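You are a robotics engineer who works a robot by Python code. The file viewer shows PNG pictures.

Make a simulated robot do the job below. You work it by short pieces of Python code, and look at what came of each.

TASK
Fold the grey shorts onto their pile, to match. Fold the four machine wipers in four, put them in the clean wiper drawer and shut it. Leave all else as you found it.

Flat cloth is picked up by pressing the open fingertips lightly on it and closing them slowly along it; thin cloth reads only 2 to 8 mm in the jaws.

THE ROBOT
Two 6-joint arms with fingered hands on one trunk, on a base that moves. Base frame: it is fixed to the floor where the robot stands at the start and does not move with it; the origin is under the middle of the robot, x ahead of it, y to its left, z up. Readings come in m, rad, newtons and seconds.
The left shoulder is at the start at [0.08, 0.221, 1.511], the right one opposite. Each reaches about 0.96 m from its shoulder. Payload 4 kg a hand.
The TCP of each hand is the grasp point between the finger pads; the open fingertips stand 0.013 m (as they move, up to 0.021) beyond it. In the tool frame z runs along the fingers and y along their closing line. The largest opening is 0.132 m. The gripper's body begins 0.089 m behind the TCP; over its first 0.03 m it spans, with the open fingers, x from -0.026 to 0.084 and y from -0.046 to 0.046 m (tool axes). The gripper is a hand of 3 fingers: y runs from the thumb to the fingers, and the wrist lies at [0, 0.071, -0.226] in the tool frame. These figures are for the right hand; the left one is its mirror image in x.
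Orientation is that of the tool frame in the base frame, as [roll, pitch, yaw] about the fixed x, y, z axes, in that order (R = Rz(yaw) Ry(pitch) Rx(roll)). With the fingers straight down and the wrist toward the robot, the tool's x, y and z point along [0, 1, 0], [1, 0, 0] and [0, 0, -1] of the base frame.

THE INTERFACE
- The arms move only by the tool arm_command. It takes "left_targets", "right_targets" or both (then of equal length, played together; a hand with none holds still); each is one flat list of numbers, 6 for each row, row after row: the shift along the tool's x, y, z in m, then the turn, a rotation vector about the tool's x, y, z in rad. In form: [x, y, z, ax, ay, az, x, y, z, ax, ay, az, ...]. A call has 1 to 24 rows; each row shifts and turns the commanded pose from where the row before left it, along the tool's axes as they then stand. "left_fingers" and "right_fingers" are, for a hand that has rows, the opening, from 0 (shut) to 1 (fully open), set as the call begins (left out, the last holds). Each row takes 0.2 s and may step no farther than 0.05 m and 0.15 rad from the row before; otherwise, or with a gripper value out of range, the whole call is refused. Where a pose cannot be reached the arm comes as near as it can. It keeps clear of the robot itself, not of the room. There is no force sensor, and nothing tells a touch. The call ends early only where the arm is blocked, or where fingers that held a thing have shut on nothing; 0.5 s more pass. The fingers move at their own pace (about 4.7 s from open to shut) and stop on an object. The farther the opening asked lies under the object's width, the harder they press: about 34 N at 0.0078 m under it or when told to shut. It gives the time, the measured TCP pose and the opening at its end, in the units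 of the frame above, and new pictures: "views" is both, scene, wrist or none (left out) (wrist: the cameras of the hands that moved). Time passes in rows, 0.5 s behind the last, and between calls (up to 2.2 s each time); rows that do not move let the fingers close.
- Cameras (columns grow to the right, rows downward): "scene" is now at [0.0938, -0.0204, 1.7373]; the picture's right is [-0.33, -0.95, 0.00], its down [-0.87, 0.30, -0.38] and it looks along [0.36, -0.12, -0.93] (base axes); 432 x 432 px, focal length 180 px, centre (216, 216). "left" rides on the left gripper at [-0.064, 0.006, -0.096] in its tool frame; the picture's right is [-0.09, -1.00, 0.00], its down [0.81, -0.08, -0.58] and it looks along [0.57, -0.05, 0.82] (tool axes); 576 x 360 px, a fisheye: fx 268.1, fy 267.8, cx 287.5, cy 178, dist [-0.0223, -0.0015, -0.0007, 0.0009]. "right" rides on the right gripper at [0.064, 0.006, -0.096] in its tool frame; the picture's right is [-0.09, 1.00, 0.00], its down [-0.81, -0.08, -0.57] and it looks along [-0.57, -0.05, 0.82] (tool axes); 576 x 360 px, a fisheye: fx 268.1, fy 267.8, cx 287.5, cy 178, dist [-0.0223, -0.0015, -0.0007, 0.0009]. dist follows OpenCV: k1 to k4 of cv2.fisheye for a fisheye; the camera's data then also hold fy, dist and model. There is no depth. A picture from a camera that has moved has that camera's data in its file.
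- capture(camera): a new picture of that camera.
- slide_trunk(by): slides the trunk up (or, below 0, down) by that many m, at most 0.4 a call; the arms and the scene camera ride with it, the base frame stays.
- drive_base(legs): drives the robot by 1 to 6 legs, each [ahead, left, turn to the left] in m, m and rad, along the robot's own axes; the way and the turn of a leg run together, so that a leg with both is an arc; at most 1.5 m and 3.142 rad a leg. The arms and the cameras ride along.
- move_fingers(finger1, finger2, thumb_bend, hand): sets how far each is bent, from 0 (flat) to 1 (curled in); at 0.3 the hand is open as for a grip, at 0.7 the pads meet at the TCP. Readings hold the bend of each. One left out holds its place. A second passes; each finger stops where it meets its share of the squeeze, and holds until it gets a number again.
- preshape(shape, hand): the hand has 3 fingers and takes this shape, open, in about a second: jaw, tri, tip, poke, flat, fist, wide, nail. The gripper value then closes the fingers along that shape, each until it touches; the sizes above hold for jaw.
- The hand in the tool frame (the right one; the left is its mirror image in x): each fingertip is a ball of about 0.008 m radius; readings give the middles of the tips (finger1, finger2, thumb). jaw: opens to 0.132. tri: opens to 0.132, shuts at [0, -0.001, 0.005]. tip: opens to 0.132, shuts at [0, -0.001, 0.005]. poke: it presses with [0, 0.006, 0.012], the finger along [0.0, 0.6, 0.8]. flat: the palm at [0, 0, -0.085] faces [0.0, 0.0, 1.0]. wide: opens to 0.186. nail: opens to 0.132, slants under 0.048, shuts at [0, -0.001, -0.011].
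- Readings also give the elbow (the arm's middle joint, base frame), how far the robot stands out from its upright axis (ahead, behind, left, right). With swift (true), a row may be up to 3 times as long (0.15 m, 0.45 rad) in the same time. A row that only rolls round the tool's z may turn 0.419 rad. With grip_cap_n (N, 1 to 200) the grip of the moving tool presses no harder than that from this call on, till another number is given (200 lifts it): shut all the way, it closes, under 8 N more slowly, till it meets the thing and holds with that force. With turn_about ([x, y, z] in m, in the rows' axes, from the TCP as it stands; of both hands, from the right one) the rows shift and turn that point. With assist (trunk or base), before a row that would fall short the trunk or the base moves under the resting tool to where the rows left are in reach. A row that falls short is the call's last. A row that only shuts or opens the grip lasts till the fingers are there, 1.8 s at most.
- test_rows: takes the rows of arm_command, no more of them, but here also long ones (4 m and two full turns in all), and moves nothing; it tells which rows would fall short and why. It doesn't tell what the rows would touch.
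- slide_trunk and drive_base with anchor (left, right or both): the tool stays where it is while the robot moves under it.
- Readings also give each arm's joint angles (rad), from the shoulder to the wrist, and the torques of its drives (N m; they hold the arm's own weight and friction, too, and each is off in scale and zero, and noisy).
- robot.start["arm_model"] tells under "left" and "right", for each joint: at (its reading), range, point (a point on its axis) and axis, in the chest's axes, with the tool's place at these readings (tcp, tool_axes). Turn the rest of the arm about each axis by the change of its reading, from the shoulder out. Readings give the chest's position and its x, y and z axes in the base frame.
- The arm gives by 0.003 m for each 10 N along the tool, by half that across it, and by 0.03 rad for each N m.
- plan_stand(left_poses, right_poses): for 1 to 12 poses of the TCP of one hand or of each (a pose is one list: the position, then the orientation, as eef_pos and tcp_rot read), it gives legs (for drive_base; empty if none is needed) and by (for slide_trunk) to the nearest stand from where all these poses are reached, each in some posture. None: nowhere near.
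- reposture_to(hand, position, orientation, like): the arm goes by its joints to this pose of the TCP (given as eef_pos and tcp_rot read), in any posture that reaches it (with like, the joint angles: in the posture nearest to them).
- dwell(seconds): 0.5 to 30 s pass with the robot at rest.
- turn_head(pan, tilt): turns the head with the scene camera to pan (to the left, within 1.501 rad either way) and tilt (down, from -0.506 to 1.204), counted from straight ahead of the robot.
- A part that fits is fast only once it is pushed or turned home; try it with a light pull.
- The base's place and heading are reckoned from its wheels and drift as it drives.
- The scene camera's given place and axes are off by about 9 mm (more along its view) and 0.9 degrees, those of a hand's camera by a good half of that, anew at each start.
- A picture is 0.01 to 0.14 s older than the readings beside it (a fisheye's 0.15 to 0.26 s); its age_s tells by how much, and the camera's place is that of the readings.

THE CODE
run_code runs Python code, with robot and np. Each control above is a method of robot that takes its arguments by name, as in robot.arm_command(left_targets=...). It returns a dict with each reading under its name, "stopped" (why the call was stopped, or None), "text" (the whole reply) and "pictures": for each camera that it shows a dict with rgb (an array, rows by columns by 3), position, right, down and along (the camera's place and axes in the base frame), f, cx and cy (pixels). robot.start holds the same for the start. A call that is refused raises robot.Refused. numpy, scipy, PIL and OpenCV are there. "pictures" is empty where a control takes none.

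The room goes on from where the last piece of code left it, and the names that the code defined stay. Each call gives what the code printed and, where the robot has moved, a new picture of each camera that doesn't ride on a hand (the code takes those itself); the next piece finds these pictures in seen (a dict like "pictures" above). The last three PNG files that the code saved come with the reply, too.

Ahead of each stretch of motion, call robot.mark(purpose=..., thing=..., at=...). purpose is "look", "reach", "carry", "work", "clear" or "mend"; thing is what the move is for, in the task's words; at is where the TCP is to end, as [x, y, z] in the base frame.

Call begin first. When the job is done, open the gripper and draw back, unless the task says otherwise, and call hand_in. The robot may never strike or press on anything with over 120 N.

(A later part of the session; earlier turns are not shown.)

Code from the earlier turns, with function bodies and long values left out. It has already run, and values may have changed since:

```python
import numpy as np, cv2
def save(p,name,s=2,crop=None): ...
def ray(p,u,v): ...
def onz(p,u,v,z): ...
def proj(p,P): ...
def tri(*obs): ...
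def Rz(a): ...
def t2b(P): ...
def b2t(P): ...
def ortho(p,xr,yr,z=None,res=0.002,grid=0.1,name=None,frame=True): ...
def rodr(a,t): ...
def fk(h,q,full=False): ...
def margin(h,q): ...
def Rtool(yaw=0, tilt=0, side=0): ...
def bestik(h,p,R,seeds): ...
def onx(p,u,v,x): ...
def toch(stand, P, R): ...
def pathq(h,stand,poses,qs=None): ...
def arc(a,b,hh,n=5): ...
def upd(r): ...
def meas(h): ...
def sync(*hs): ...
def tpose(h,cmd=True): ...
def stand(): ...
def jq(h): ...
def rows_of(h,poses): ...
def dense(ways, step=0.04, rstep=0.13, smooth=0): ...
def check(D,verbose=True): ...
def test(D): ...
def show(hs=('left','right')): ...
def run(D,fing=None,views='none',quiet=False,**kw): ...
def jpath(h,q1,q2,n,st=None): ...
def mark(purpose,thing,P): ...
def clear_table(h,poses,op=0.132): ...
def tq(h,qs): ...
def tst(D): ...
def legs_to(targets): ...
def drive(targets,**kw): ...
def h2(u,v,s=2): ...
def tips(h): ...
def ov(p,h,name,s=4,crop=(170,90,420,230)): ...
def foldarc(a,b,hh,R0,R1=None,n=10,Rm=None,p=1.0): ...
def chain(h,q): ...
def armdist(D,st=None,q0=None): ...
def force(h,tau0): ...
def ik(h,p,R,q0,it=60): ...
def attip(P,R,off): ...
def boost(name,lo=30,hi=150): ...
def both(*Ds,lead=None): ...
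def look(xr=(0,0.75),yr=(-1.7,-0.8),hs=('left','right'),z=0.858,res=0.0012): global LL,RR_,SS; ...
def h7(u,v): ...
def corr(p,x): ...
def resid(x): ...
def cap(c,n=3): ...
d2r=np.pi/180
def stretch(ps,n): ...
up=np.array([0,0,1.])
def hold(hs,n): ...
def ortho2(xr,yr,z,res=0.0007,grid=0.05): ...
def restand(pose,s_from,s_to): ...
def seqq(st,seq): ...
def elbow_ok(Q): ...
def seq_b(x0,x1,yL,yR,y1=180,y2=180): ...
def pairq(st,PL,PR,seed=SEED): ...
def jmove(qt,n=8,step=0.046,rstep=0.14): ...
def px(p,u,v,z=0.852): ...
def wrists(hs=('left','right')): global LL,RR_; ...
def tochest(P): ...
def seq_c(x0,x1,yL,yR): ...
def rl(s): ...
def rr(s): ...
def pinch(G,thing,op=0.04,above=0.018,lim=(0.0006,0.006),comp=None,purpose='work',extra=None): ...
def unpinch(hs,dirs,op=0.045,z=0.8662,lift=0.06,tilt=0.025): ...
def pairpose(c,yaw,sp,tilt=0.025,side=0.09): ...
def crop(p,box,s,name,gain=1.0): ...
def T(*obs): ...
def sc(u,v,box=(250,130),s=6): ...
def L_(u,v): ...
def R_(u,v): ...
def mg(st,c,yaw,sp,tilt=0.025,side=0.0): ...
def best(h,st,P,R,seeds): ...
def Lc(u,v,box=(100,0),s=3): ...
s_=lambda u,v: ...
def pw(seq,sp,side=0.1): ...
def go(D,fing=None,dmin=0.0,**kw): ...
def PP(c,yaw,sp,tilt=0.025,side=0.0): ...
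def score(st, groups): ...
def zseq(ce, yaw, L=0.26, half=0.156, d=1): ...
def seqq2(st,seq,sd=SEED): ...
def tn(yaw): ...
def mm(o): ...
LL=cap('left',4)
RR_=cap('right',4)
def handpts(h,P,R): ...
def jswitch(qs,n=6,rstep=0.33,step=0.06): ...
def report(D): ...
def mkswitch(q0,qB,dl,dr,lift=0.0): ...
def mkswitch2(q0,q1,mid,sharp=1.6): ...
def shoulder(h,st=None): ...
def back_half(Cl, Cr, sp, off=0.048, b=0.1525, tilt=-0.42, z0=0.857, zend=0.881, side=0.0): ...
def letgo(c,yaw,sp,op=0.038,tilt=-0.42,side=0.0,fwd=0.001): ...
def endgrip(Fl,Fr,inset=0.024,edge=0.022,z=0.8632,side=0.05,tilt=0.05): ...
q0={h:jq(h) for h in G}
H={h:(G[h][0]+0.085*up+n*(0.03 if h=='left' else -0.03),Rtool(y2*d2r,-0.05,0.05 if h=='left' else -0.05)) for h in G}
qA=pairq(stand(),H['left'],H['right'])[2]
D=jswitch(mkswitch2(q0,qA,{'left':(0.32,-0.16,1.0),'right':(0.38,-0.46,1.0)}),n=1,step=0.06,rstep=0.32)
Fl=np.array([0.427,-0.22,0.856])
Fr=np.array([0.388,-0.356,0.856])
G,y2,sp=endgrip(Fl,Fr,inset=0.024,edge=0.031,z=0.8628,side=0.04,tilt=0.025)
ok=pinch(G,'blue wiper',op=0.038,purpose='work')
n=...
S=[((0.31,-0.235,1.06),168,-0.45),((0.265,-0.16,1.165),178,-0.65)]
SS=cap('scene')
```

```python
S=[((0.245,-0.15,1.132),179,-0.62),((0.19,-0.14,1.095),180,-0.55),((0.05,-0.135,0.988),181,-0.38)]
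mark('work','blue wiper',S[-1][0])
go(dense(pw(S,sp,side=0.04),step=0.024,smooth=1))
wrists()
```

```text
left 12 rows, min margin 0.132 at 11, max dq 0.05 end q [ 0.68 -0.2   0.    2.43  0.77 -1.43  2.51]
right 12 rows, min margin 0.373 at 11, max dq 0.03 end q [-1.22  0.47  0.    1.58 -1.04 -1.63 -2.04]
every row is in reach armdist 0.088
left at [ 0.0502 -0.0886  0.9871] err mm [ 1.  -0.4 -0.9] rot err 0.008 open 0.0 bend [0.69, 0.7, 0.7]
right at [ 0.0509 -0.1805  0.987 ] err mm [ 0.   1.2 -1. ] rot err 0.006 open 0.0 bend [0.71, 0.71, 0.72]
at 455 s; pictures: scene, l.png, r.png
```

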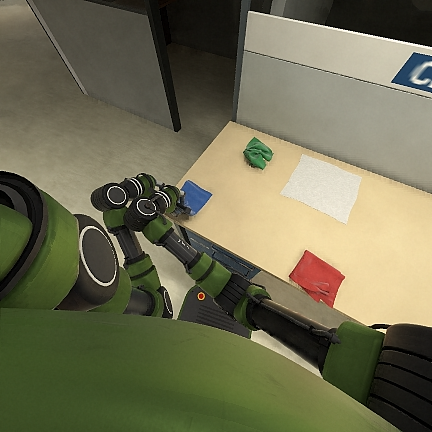

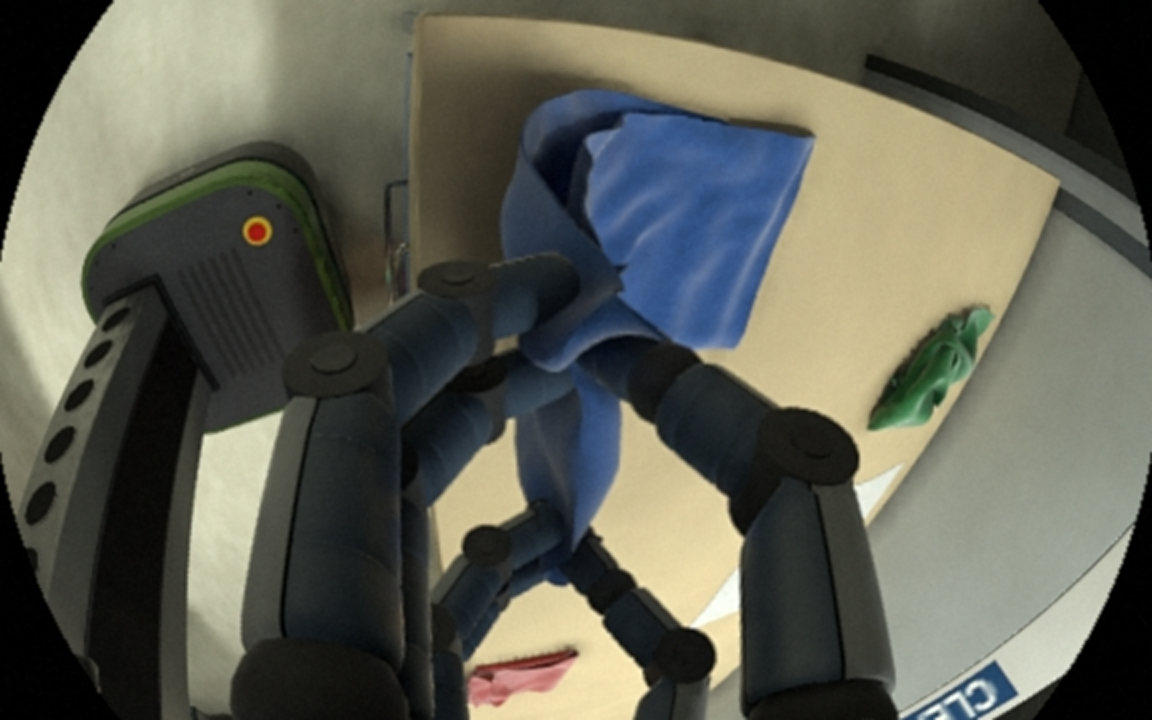

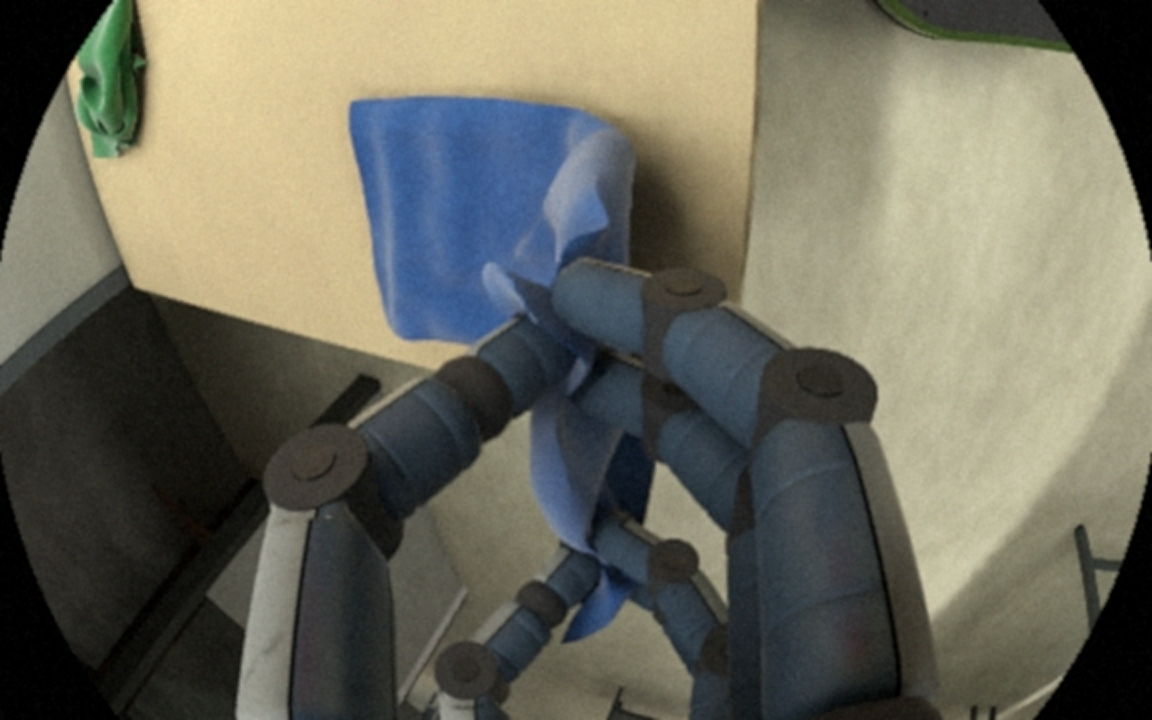

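```python
Cc=px(LL,813,138,0.855);Dc=px(RR_,351,102,0.855);print(Cc.round(3),Dc.round(3),np.linalg.norm(Cc-Dc))
S,t,yaw=back_half(Cc,Dc,sp,off=0.052,b=0.15,z0=0.861,zend=0.885);print(yaw,[s[0].round(3) for s in S])
mark('work','blue wiper',S[-1][0])
r=go(dense(pw(S,sp,side=0.04),step=0.018,smooth=1))
wrists()
```

```text
[ 0.251 -0.069  0.855] [ 0.233 -0.215  0.855] 0.14782083625767006
172.895864651597 [array([ 0.089, -0.123,  0.967]), array([ 0.122, -0.127,  0.945]), array([ 0.151, -0.131,  0.918]), array([ 0.179, -0.134,  0.895]), array([ 0.19 , -0.135,  0.885])]
left 11 rows, min margin 0.189 at 0, max dq 0.06 end q [ 0.42 -0.    0.    1.89  0.8  -1.08  2.32]
right 11 rows, min margin 0.350 at 2, max dq 0.07 end q [-1.01  0.56  0.    1.09 -1.08 -1.37 -1.73]
every row is in reach armdist 0.082
left at [ 0.1965 -0.0891  0.8843] err mm [ 0.4 -0.  -0.7] rot err 0.004 open 0.0 bend [0.69, 0.7, 0.7]
right at [ 0.1843 -0.1803  0.8841] err mm [-0.3  1.5 -0.9] rot err 0.002 open 0.0 bend [0.71, 0.71, 0.72]
at 458 s; pictures: scene, l.png, r.png
```

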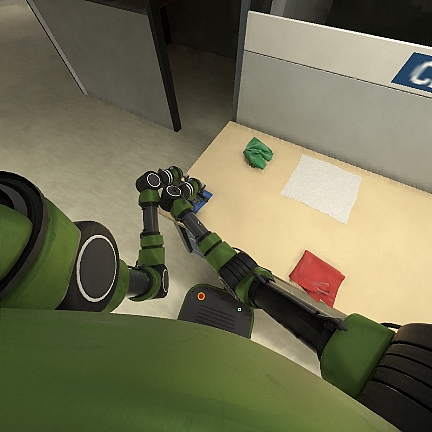

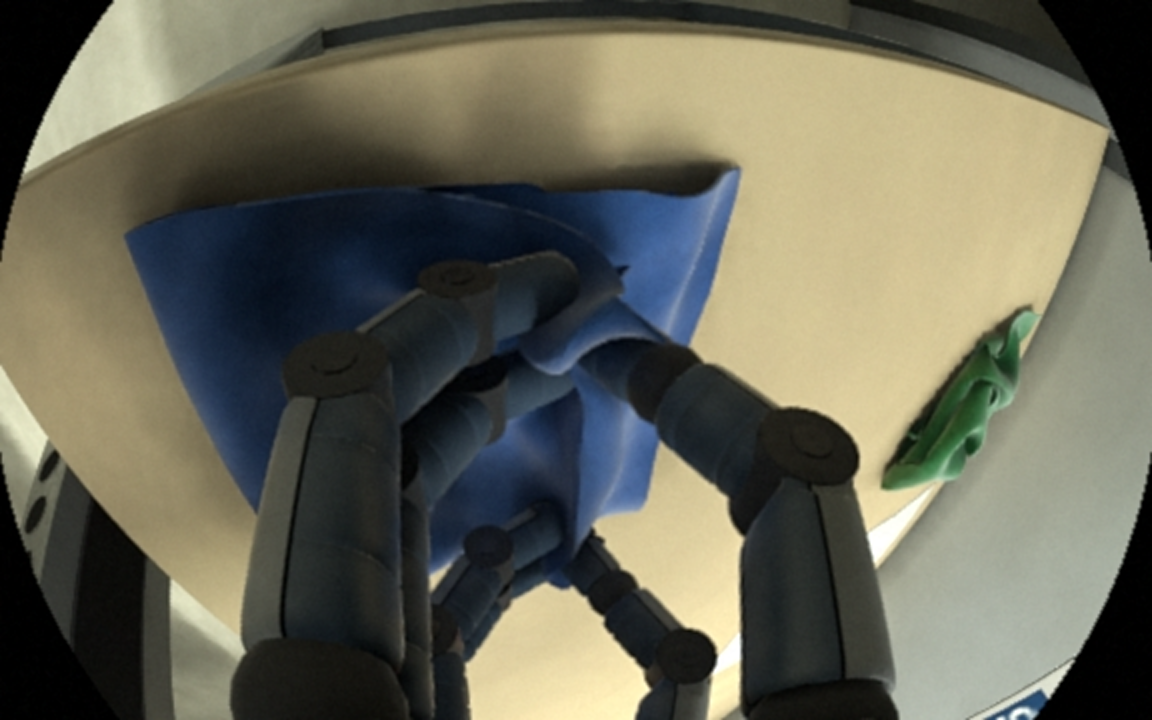

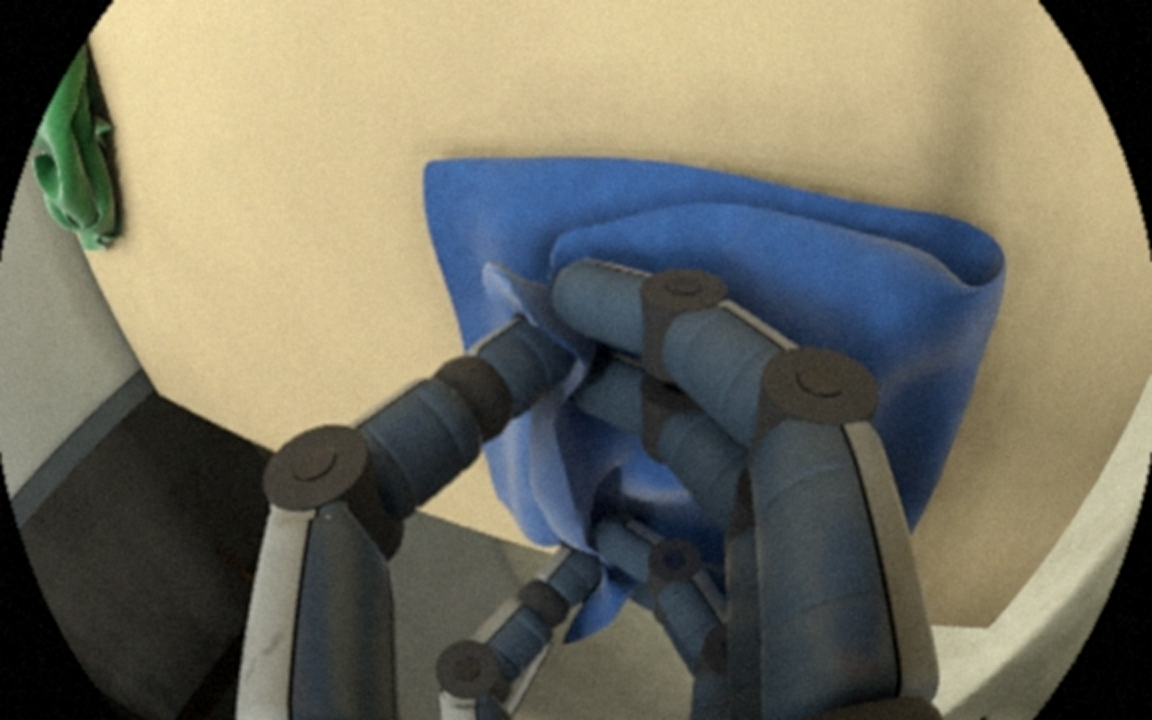

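```python
print(px(LL,739,168,0.858).round(3),px(RR_,428,163,0.855).round(3),px(LL,126,236,0.858).round(3),px(RR_,1003,270,0.86).round(3))
c=S[-1][0]
D2=pw([(c-up*0.001*i+t*0.0035*i,yaw,-0.42) for i in range(1,8)]+[(c+up*d+t*e,yaw,-0.42) for d,e in ((0.005,0.03),(0.025,0.03),(0.055,0.025),(0.09,0.02))],sp,side=0.04)
mark('clear','blue wiper',c+0.09*up)
go(D2,fing={'left':0.042,'right':0.042})
wrists();ortho2((0.03,0.30),(-0.27,-0.01),0.858,res=0.0005)
```

```text
[ 0.26  -0.068  0.858] [ 0.235 -0.217  0.855] [ 0.105 -0.047  0.858] [ 0.092 -0.191  0.86 ]
left 11 rows, min margin 0.463 at 10, max dq 0.08 end q [ 0.38  0.12  0.    2.03  0.7  -1.25  2.54]
right 11 rows, min margin 0.551 at 10, max dq 0.08 end q [-0.98  0.61  0.    1.29 -1.04 -1.46 -1.95]
every row is in reach armdist 0.088
left at [ 0.2166 -0.0921  0.9753] err mm [ 0.6 -0.6  0.3] rot err 0.004 open 0.0432 bend [0.57, 0.57, 0.57]
right at [ 0.2047 -0.1843  0.9744] err mm [ 0.3 -0.  -0.6] rot err 0.004 open 0.0428 bend [0.57, 0.57, 0.57]
at 461 s; pictures: scene, l.png, r.png, o2.png
```

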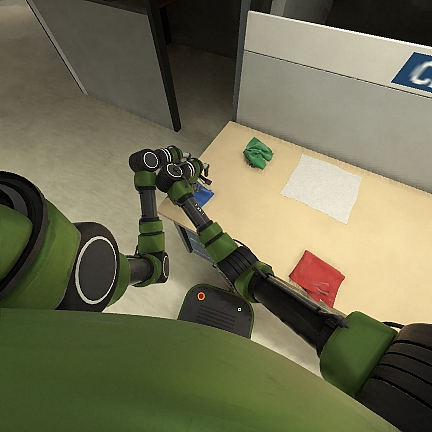

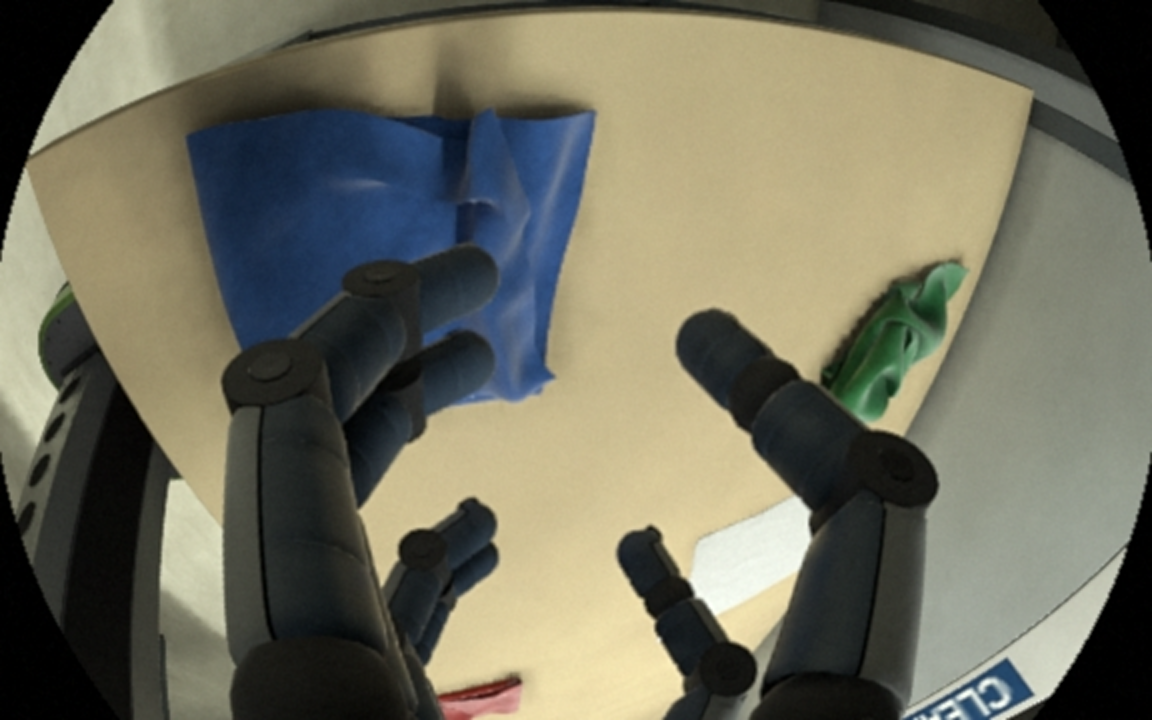

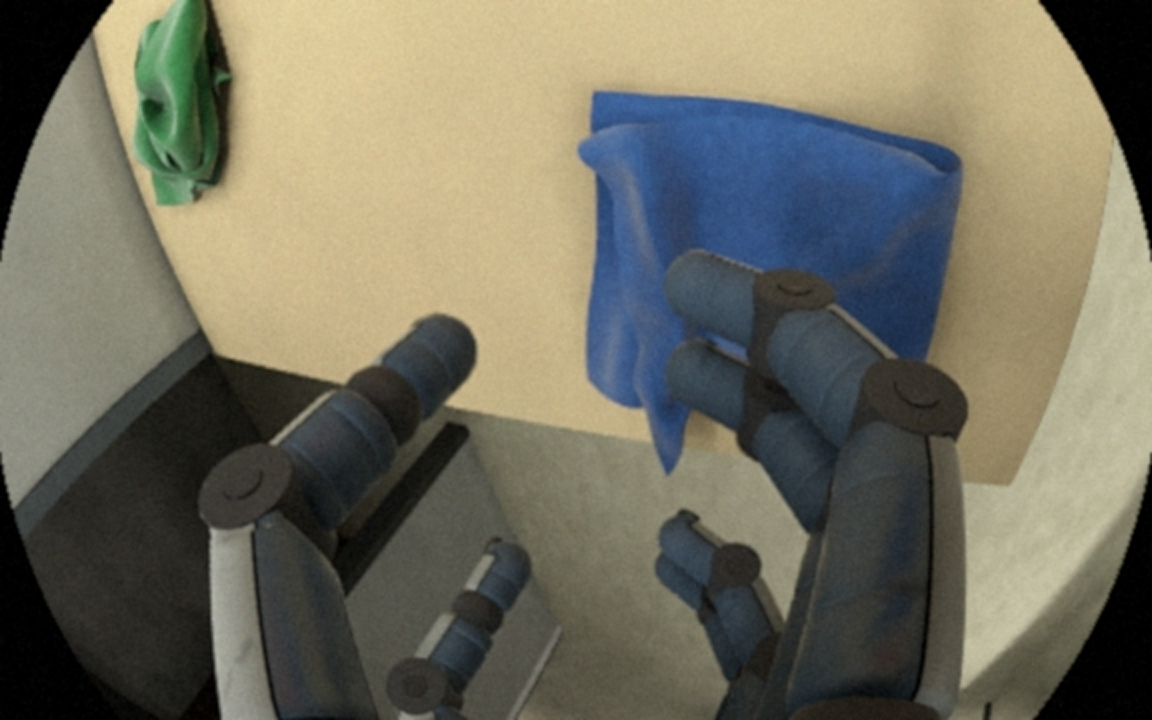

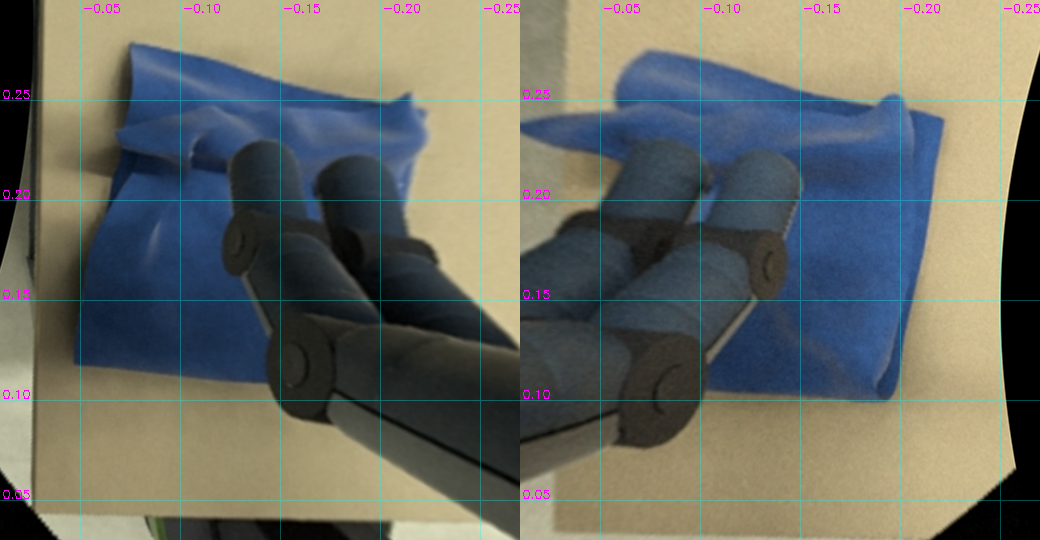

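```python
W={'left':[(np.array([0.33,-0.12,1.0]),Rtool(172*d2r,-0.5,0.0)),(np.array([0.50,-0.22,1.0]),Rtool(168*d2r,-0.6,0.0))],
   'right':[(np.array([0.32,-0.27,1.0]),Rtool(175*d2r,-0.5,0.0)),(np.array([0.50,-0.37,1.0]),Rtool(180*d2r,-0.6,0.0))]}
mark('reach','green wiper',(0.5,-0.37,1.0))
go(dense(W,step=0.035,smooth=1))
LL=cap('left',5);RR_=cap('right',5);crop(LL,(170,0,450,260),4,'l.png',1.5);crop(RR_,(130,0,410,260),4,'r.png',1.2);ortho2((0.45,0.80),(-0.45,-0.15),0.87,res=0.0005)
```

```text
left 11 rows, min margin 0.388 at 6, max dq 0.12 end q [-0.04  0.63  0.    1.23  0.6  -0.67  2.54]
right 11 rows, min margin 0.587 at 0, max dq 0.08 end q [-0.41  0.65  0.    1.2  -0.86 -0.81 -2.28]
every row is in reach armdist 0.104
left at [ 0.5008 -0.2212  1.0012] err mm [ 0.8 -1.2  1.2] rot err 0.005 open 0.0432 bend [0.57, 0.57, 0.57]
right at [ 0.4998 -0.3716  1.0002] err mm [-0.2 -1.6  0.2] rot err 0.003 open 0.0428 bend [0.57, 0.57, 0.57]
at 464 s; pictures: scene, l.png, r.png, o2.png
```

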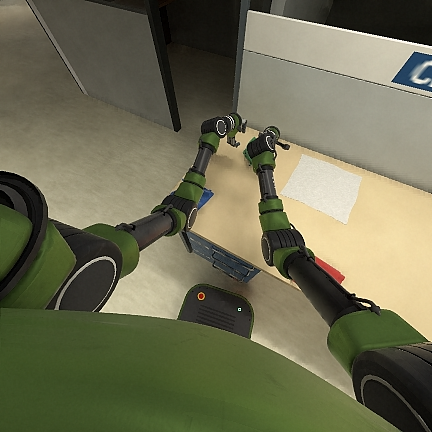

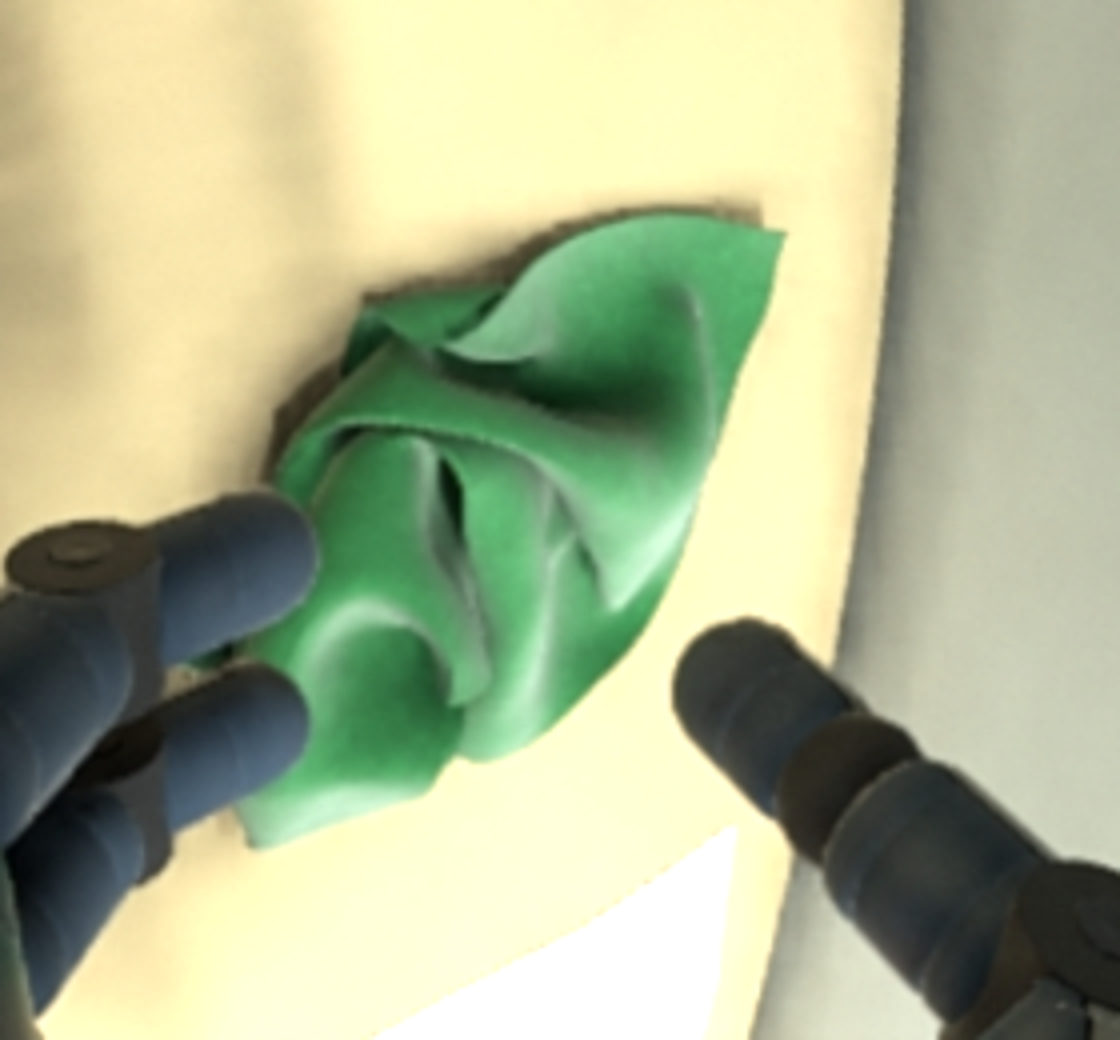

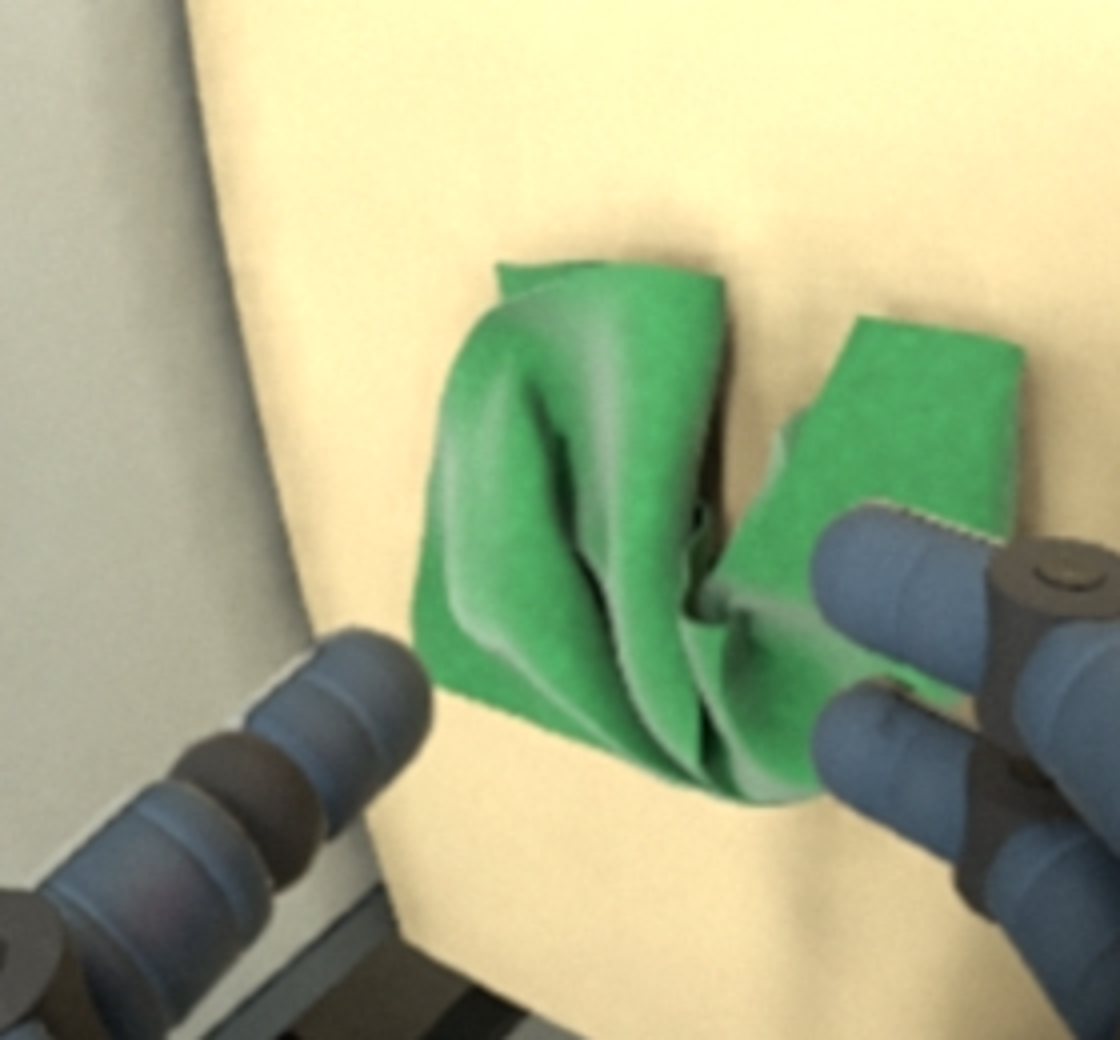

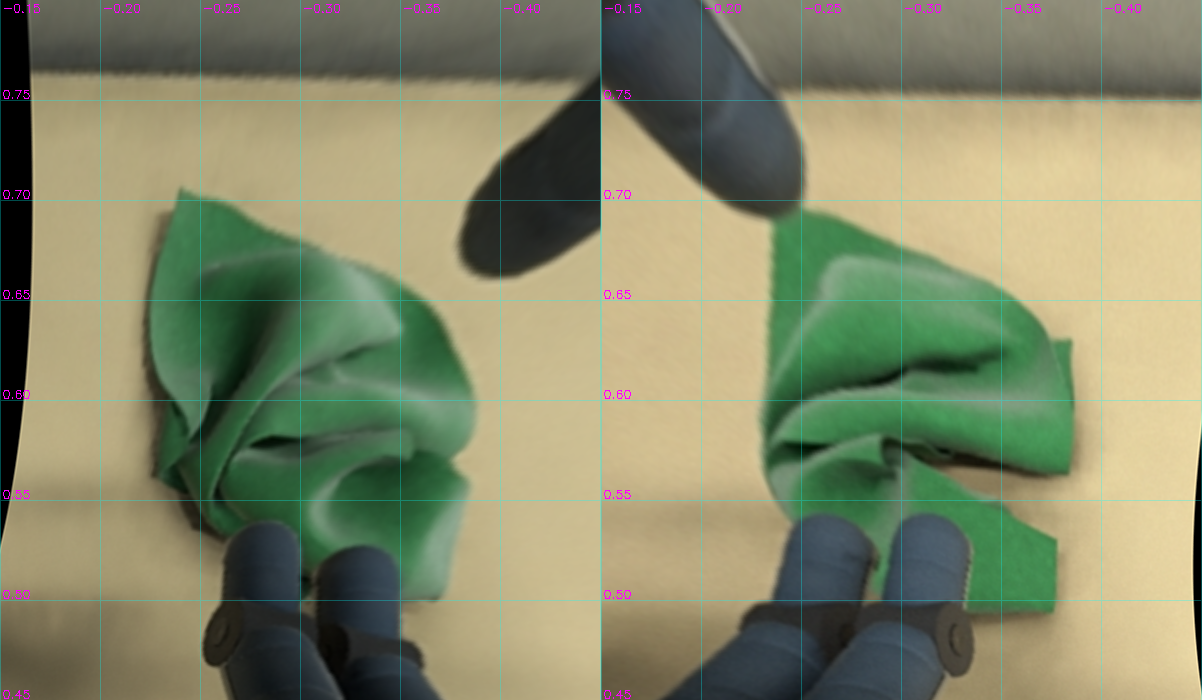

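```python
Rg=Rtool(180*d2r,-0.55)
W={'left':[(np.array([0.45,-0.17,1.0]),Rtool(168*d2r,-0.5)),(np.array([0.42,-0.17,1.0]),Rtool(166*d2r,-0.45))],
   'right':[(np.array([0.545,-0.335,0.93]),Rg),(np.array([0.547,-0.325,0.882]),Rg)]}
D=dense(W,step=[0.025,0.01])
mark('reach','green wiper',(0.547,-0.325,0.882))
go(D)
wrists()
```

```text
left 9 rows, min margin 0.422 at 8, max dq 0.05 end q [ 0.07  0.52  0.    1.48  0.57 -1.    2.58]
right 9 rows, min margin -0.065 at 5, max dq 0.30 end q [-0.41  1.02  0.    0.2  -1.57 -0.56 -1.35]
right hand would fall short: row 6, 7, 8, 9 (row 6: the arm is stretched; short by 0.007 m and 0.0 rad; the last pose is in reach with the trunk moved by -0.05 m; with as armdist 0.154
NOT RUN
at 464 s; pictures: scene, l.png, r.png
```

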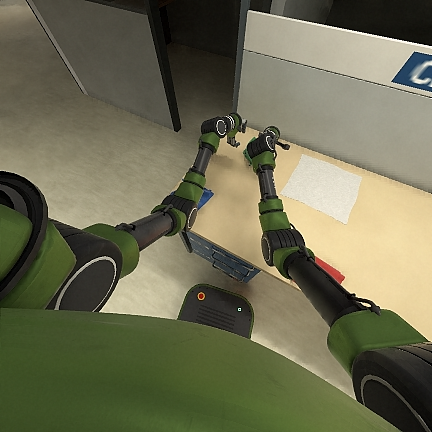

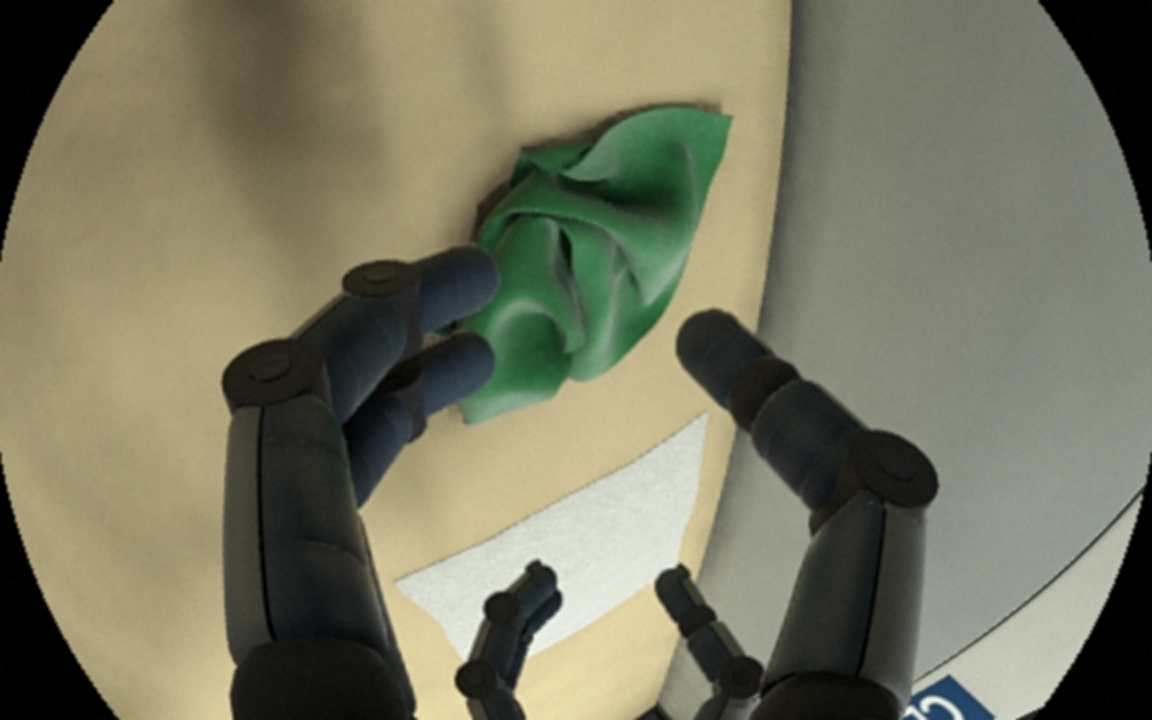

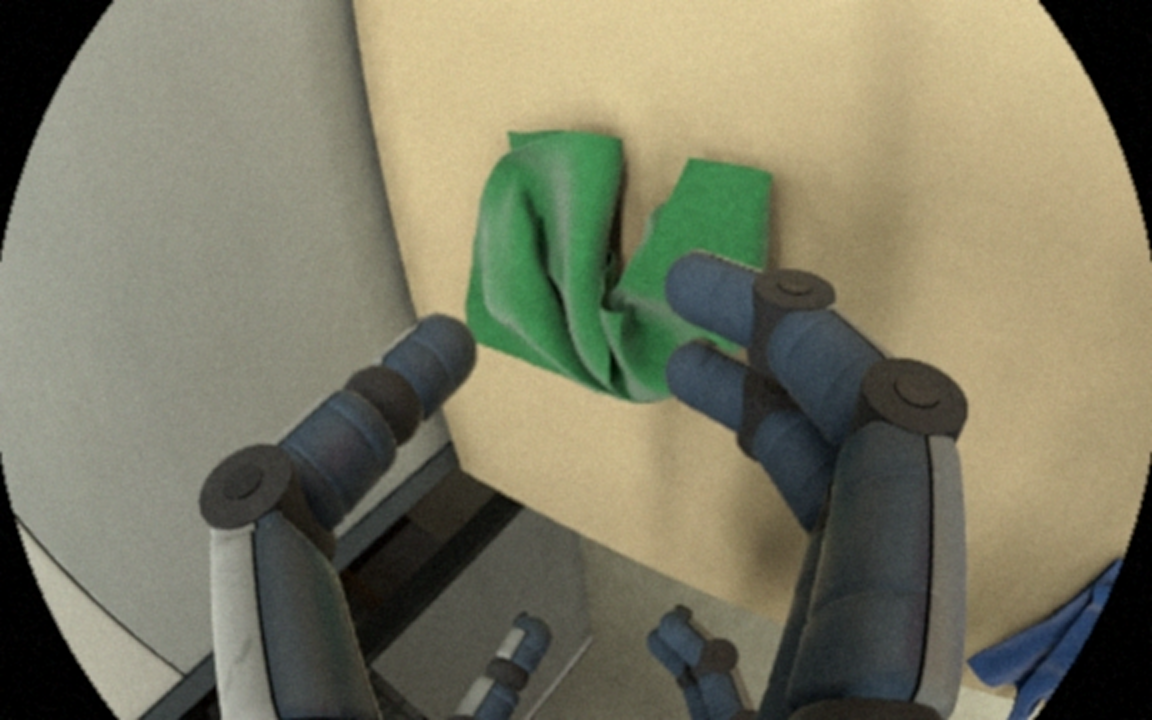

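```python
tip=np.array([0.520,-0.325,0.861])  # centre of the finger balls
for yy,tl in [(190,-0.6),(195,-0.65),(195,-0.72),(200,-0.65)]:
    Rg=Rtool(yy*d2r,tl);P,_=attip(tip,Rg,[0,0.0295,0.005])
    q,e=ik('right',*toch(stand(),P,Rg),jq('right'),80);print(yy,tl,P.round(3),round(e,4),q.round(2))
```

```text
190 -0.6 [ 0.541 -0.321  0.882] 0.0286 [-0.39  1.01  0.    0.2  -1.83 -0.41 -1.17]
195 -0.65 [ 0.54  -0.32   0.883] 0.0 [-0.37  0.88  0.    0.4  -1.76 -0.31 -1.3 ]
195 -0.72 [ 0.538 -0.32   0.884] 0.0 [-0.38  0.82  0.    0.47 -1.93 -0.34 -1.15]
200 -0.65 [ 0.539 -0.318  0.883] 0.0 [-0.35  0.83  0.    0.48 -1.71 -0.2  -1.38]
at 464 s; pictures: none, as the robot has not moved
```

```python
Rg=Rtool(195*d2r,-0.72);Pg,_=attip(tip,Rg,[0,0.0295,0.005])
W={'left':[(np.array([0.45,-0.17,1.0]),Rtool(168*d2r,-0.5)),(np.array([0.42,-0.17,1.0]),Rtool(166*d2r,-0.45))],
   'right':[(Pg+np.array([-0.005,-0.01,0.045]),Rg),(Pg,Rg)]}
D=dense(W,step=[0.025,0.009])
mark('reach','green wiper',Pg)
go(D)
print(b2t(tips('right')[0]).round(4),b2t(tips('right')[1]).round(4))
wrists()
```

```text
left 10 rows, min margin 0.422 at 9, max dq 0.05 end q [ 0.07  0.52  0.    1.48  0.57 -1.    2.58]
right 10 rows, min margin 0.432 at 9, max dq 0.18 end q [-0.38  0.82  0.    0.47 -1.92 -0.34 -1.15]
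every row is in reach armdist 0.154
left at [ 0.4209 -0.1709  1.0002] err mm [ 0.9 -0.9  0.2] rot err 0.004 open 0.0432 bend [0.57, 0.57, 0.57]
right at [ 0.5404 -0.3202  0.8851] err mm [ 2.1 -0.1  0.9] rot err 0.002 open 0.0411 bend [0.58, 0.59, 0.57]
[ 0.5269 -0.3361  0.8634] [ 0.521  -0.3131  0.8636]
at 466 s; pictures: scene, l.png, r.png
```

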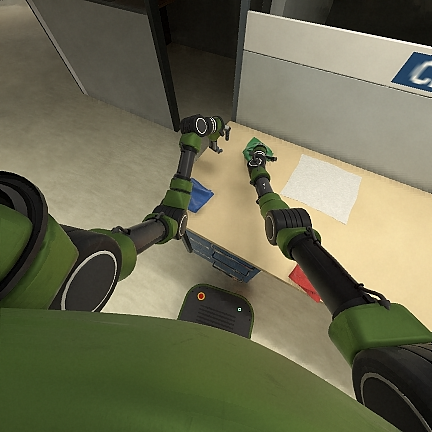

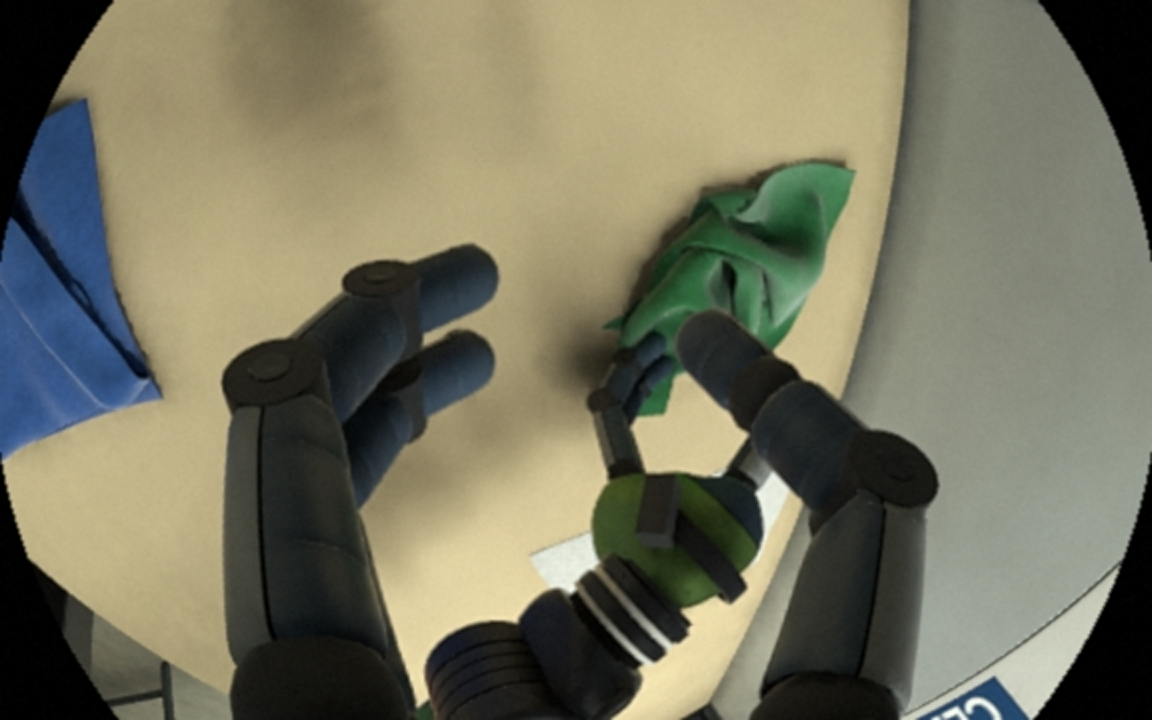

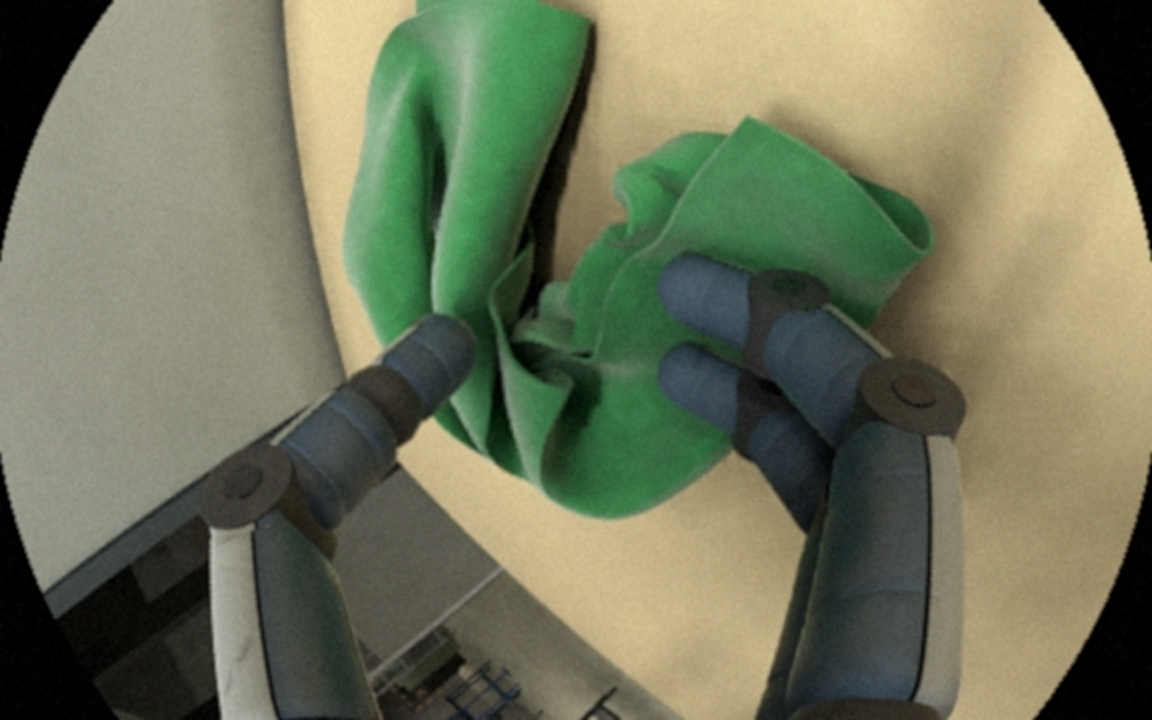

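```python
tp=lambda x,y,z,yy,tl: attip((x,y,z),Rtool(yy*d2r,tl),[0,0.029,0.005])
W={'right':[tp(0.515,-0.327,0.8595,195,-0.72),tp(0.36,-0.39,0.8595,192,-0.55),tp(0.20,-0.45,0.8595,188,-0.4)],
   'left':[tpose('left'),(np.array([0.40,-0.20,1.0]),Rtool(164*d2r,-0.35)),(np.array([0.37,-0.27,0.99]),Rtool(160*d2r,-0.2))]}
D=dense(W,step=0.024,smooth=1)
mark('carry','green wiper',W['right'][-1][0])
go(D)
wrists()
```

```text
right 15 rows, min margin 0.582 at 10, max dq 0.38 end q [-0.58 -0.08  0.    1.95 -0.68 -0.99 -2.4 ]
left 15 rows, min margin 0.254 at 14, max dq 0.02 end q [-0.11  0.5   0.    1.6   0.36 -1.27  2.75]
every row is in reach armdist 0.180
right at [ 0.226  -0.4464  0.8795] err mm [1.4 0.1 4.1] rot err 0.006 open 0.0418 bend [0.57, 0.57, 0.57]
left at [ 0.3713 -0.2708  0.9906] err mm [ 1.3 -0.8  0.6] rot err 0.002 open 0.0432 bend [0.57, 0.57, 0.57]
at 470 s; pictures: scene, l.png, r.png
```

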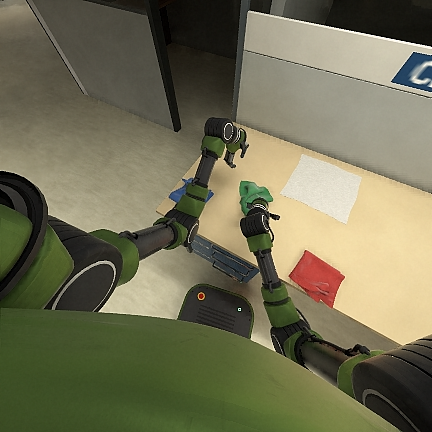

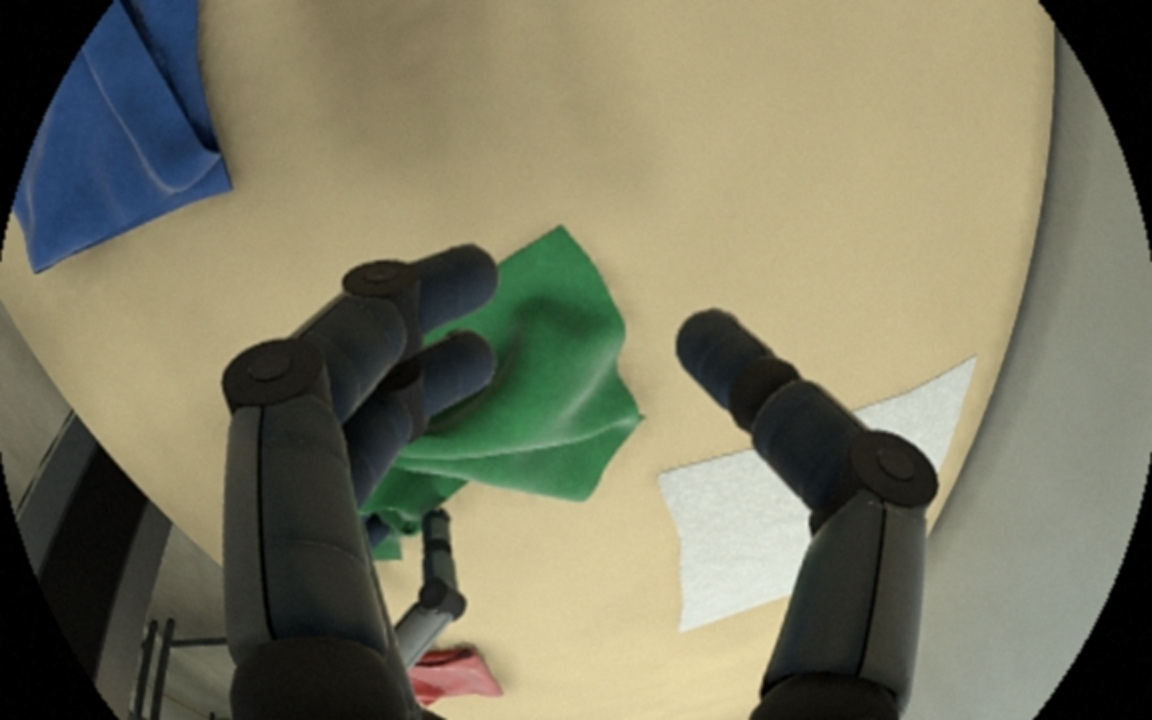

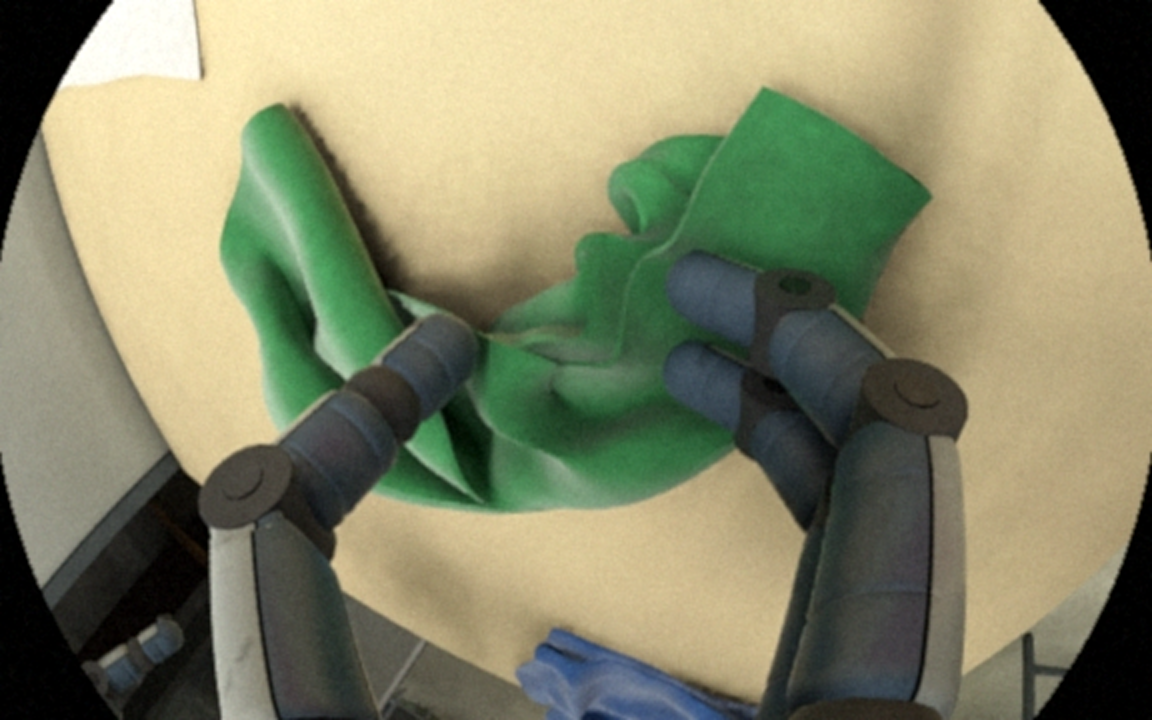

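```python
P0,R0=tpose('right')
W={'right':[(P0+0.04*up,R0),(np.array([0.29,-0.47,0.97]),Rtool(175*d2r,-0.2)),(np.array([0.35,-0.465,0.965]),Rtool(160*d2r,-0.1))]}
mark('reach','green wiper',W['right'][-1][0])
go(dense(W,step=0.025,smooth=1))
LL=cap('left',4);RR_=cap('right',4);save(RR_,'r.png');crop(LL,(190,90,350,290),5,'l.png',1.5);ortho2((0.13,0.48),(-0.53,-0.25),0.858,res=0.0005)
```

```text
right 8 rows, min margin 0.433 at 4, max dq 0.13 end q [-0.36  0.46  0.    1.62 -0.6  -1.53 -2.38]
every row is in reach armdist 0.193
right at [ 0.3498 -0.4663  0.9647] err mm [-0.2 -1.3 -0.3] rot err 0.006 open 0.0425 bend [0.57, 0.57, 0.57]
at 472 s; pictures: scene, r.png, l.png, o2.png
```

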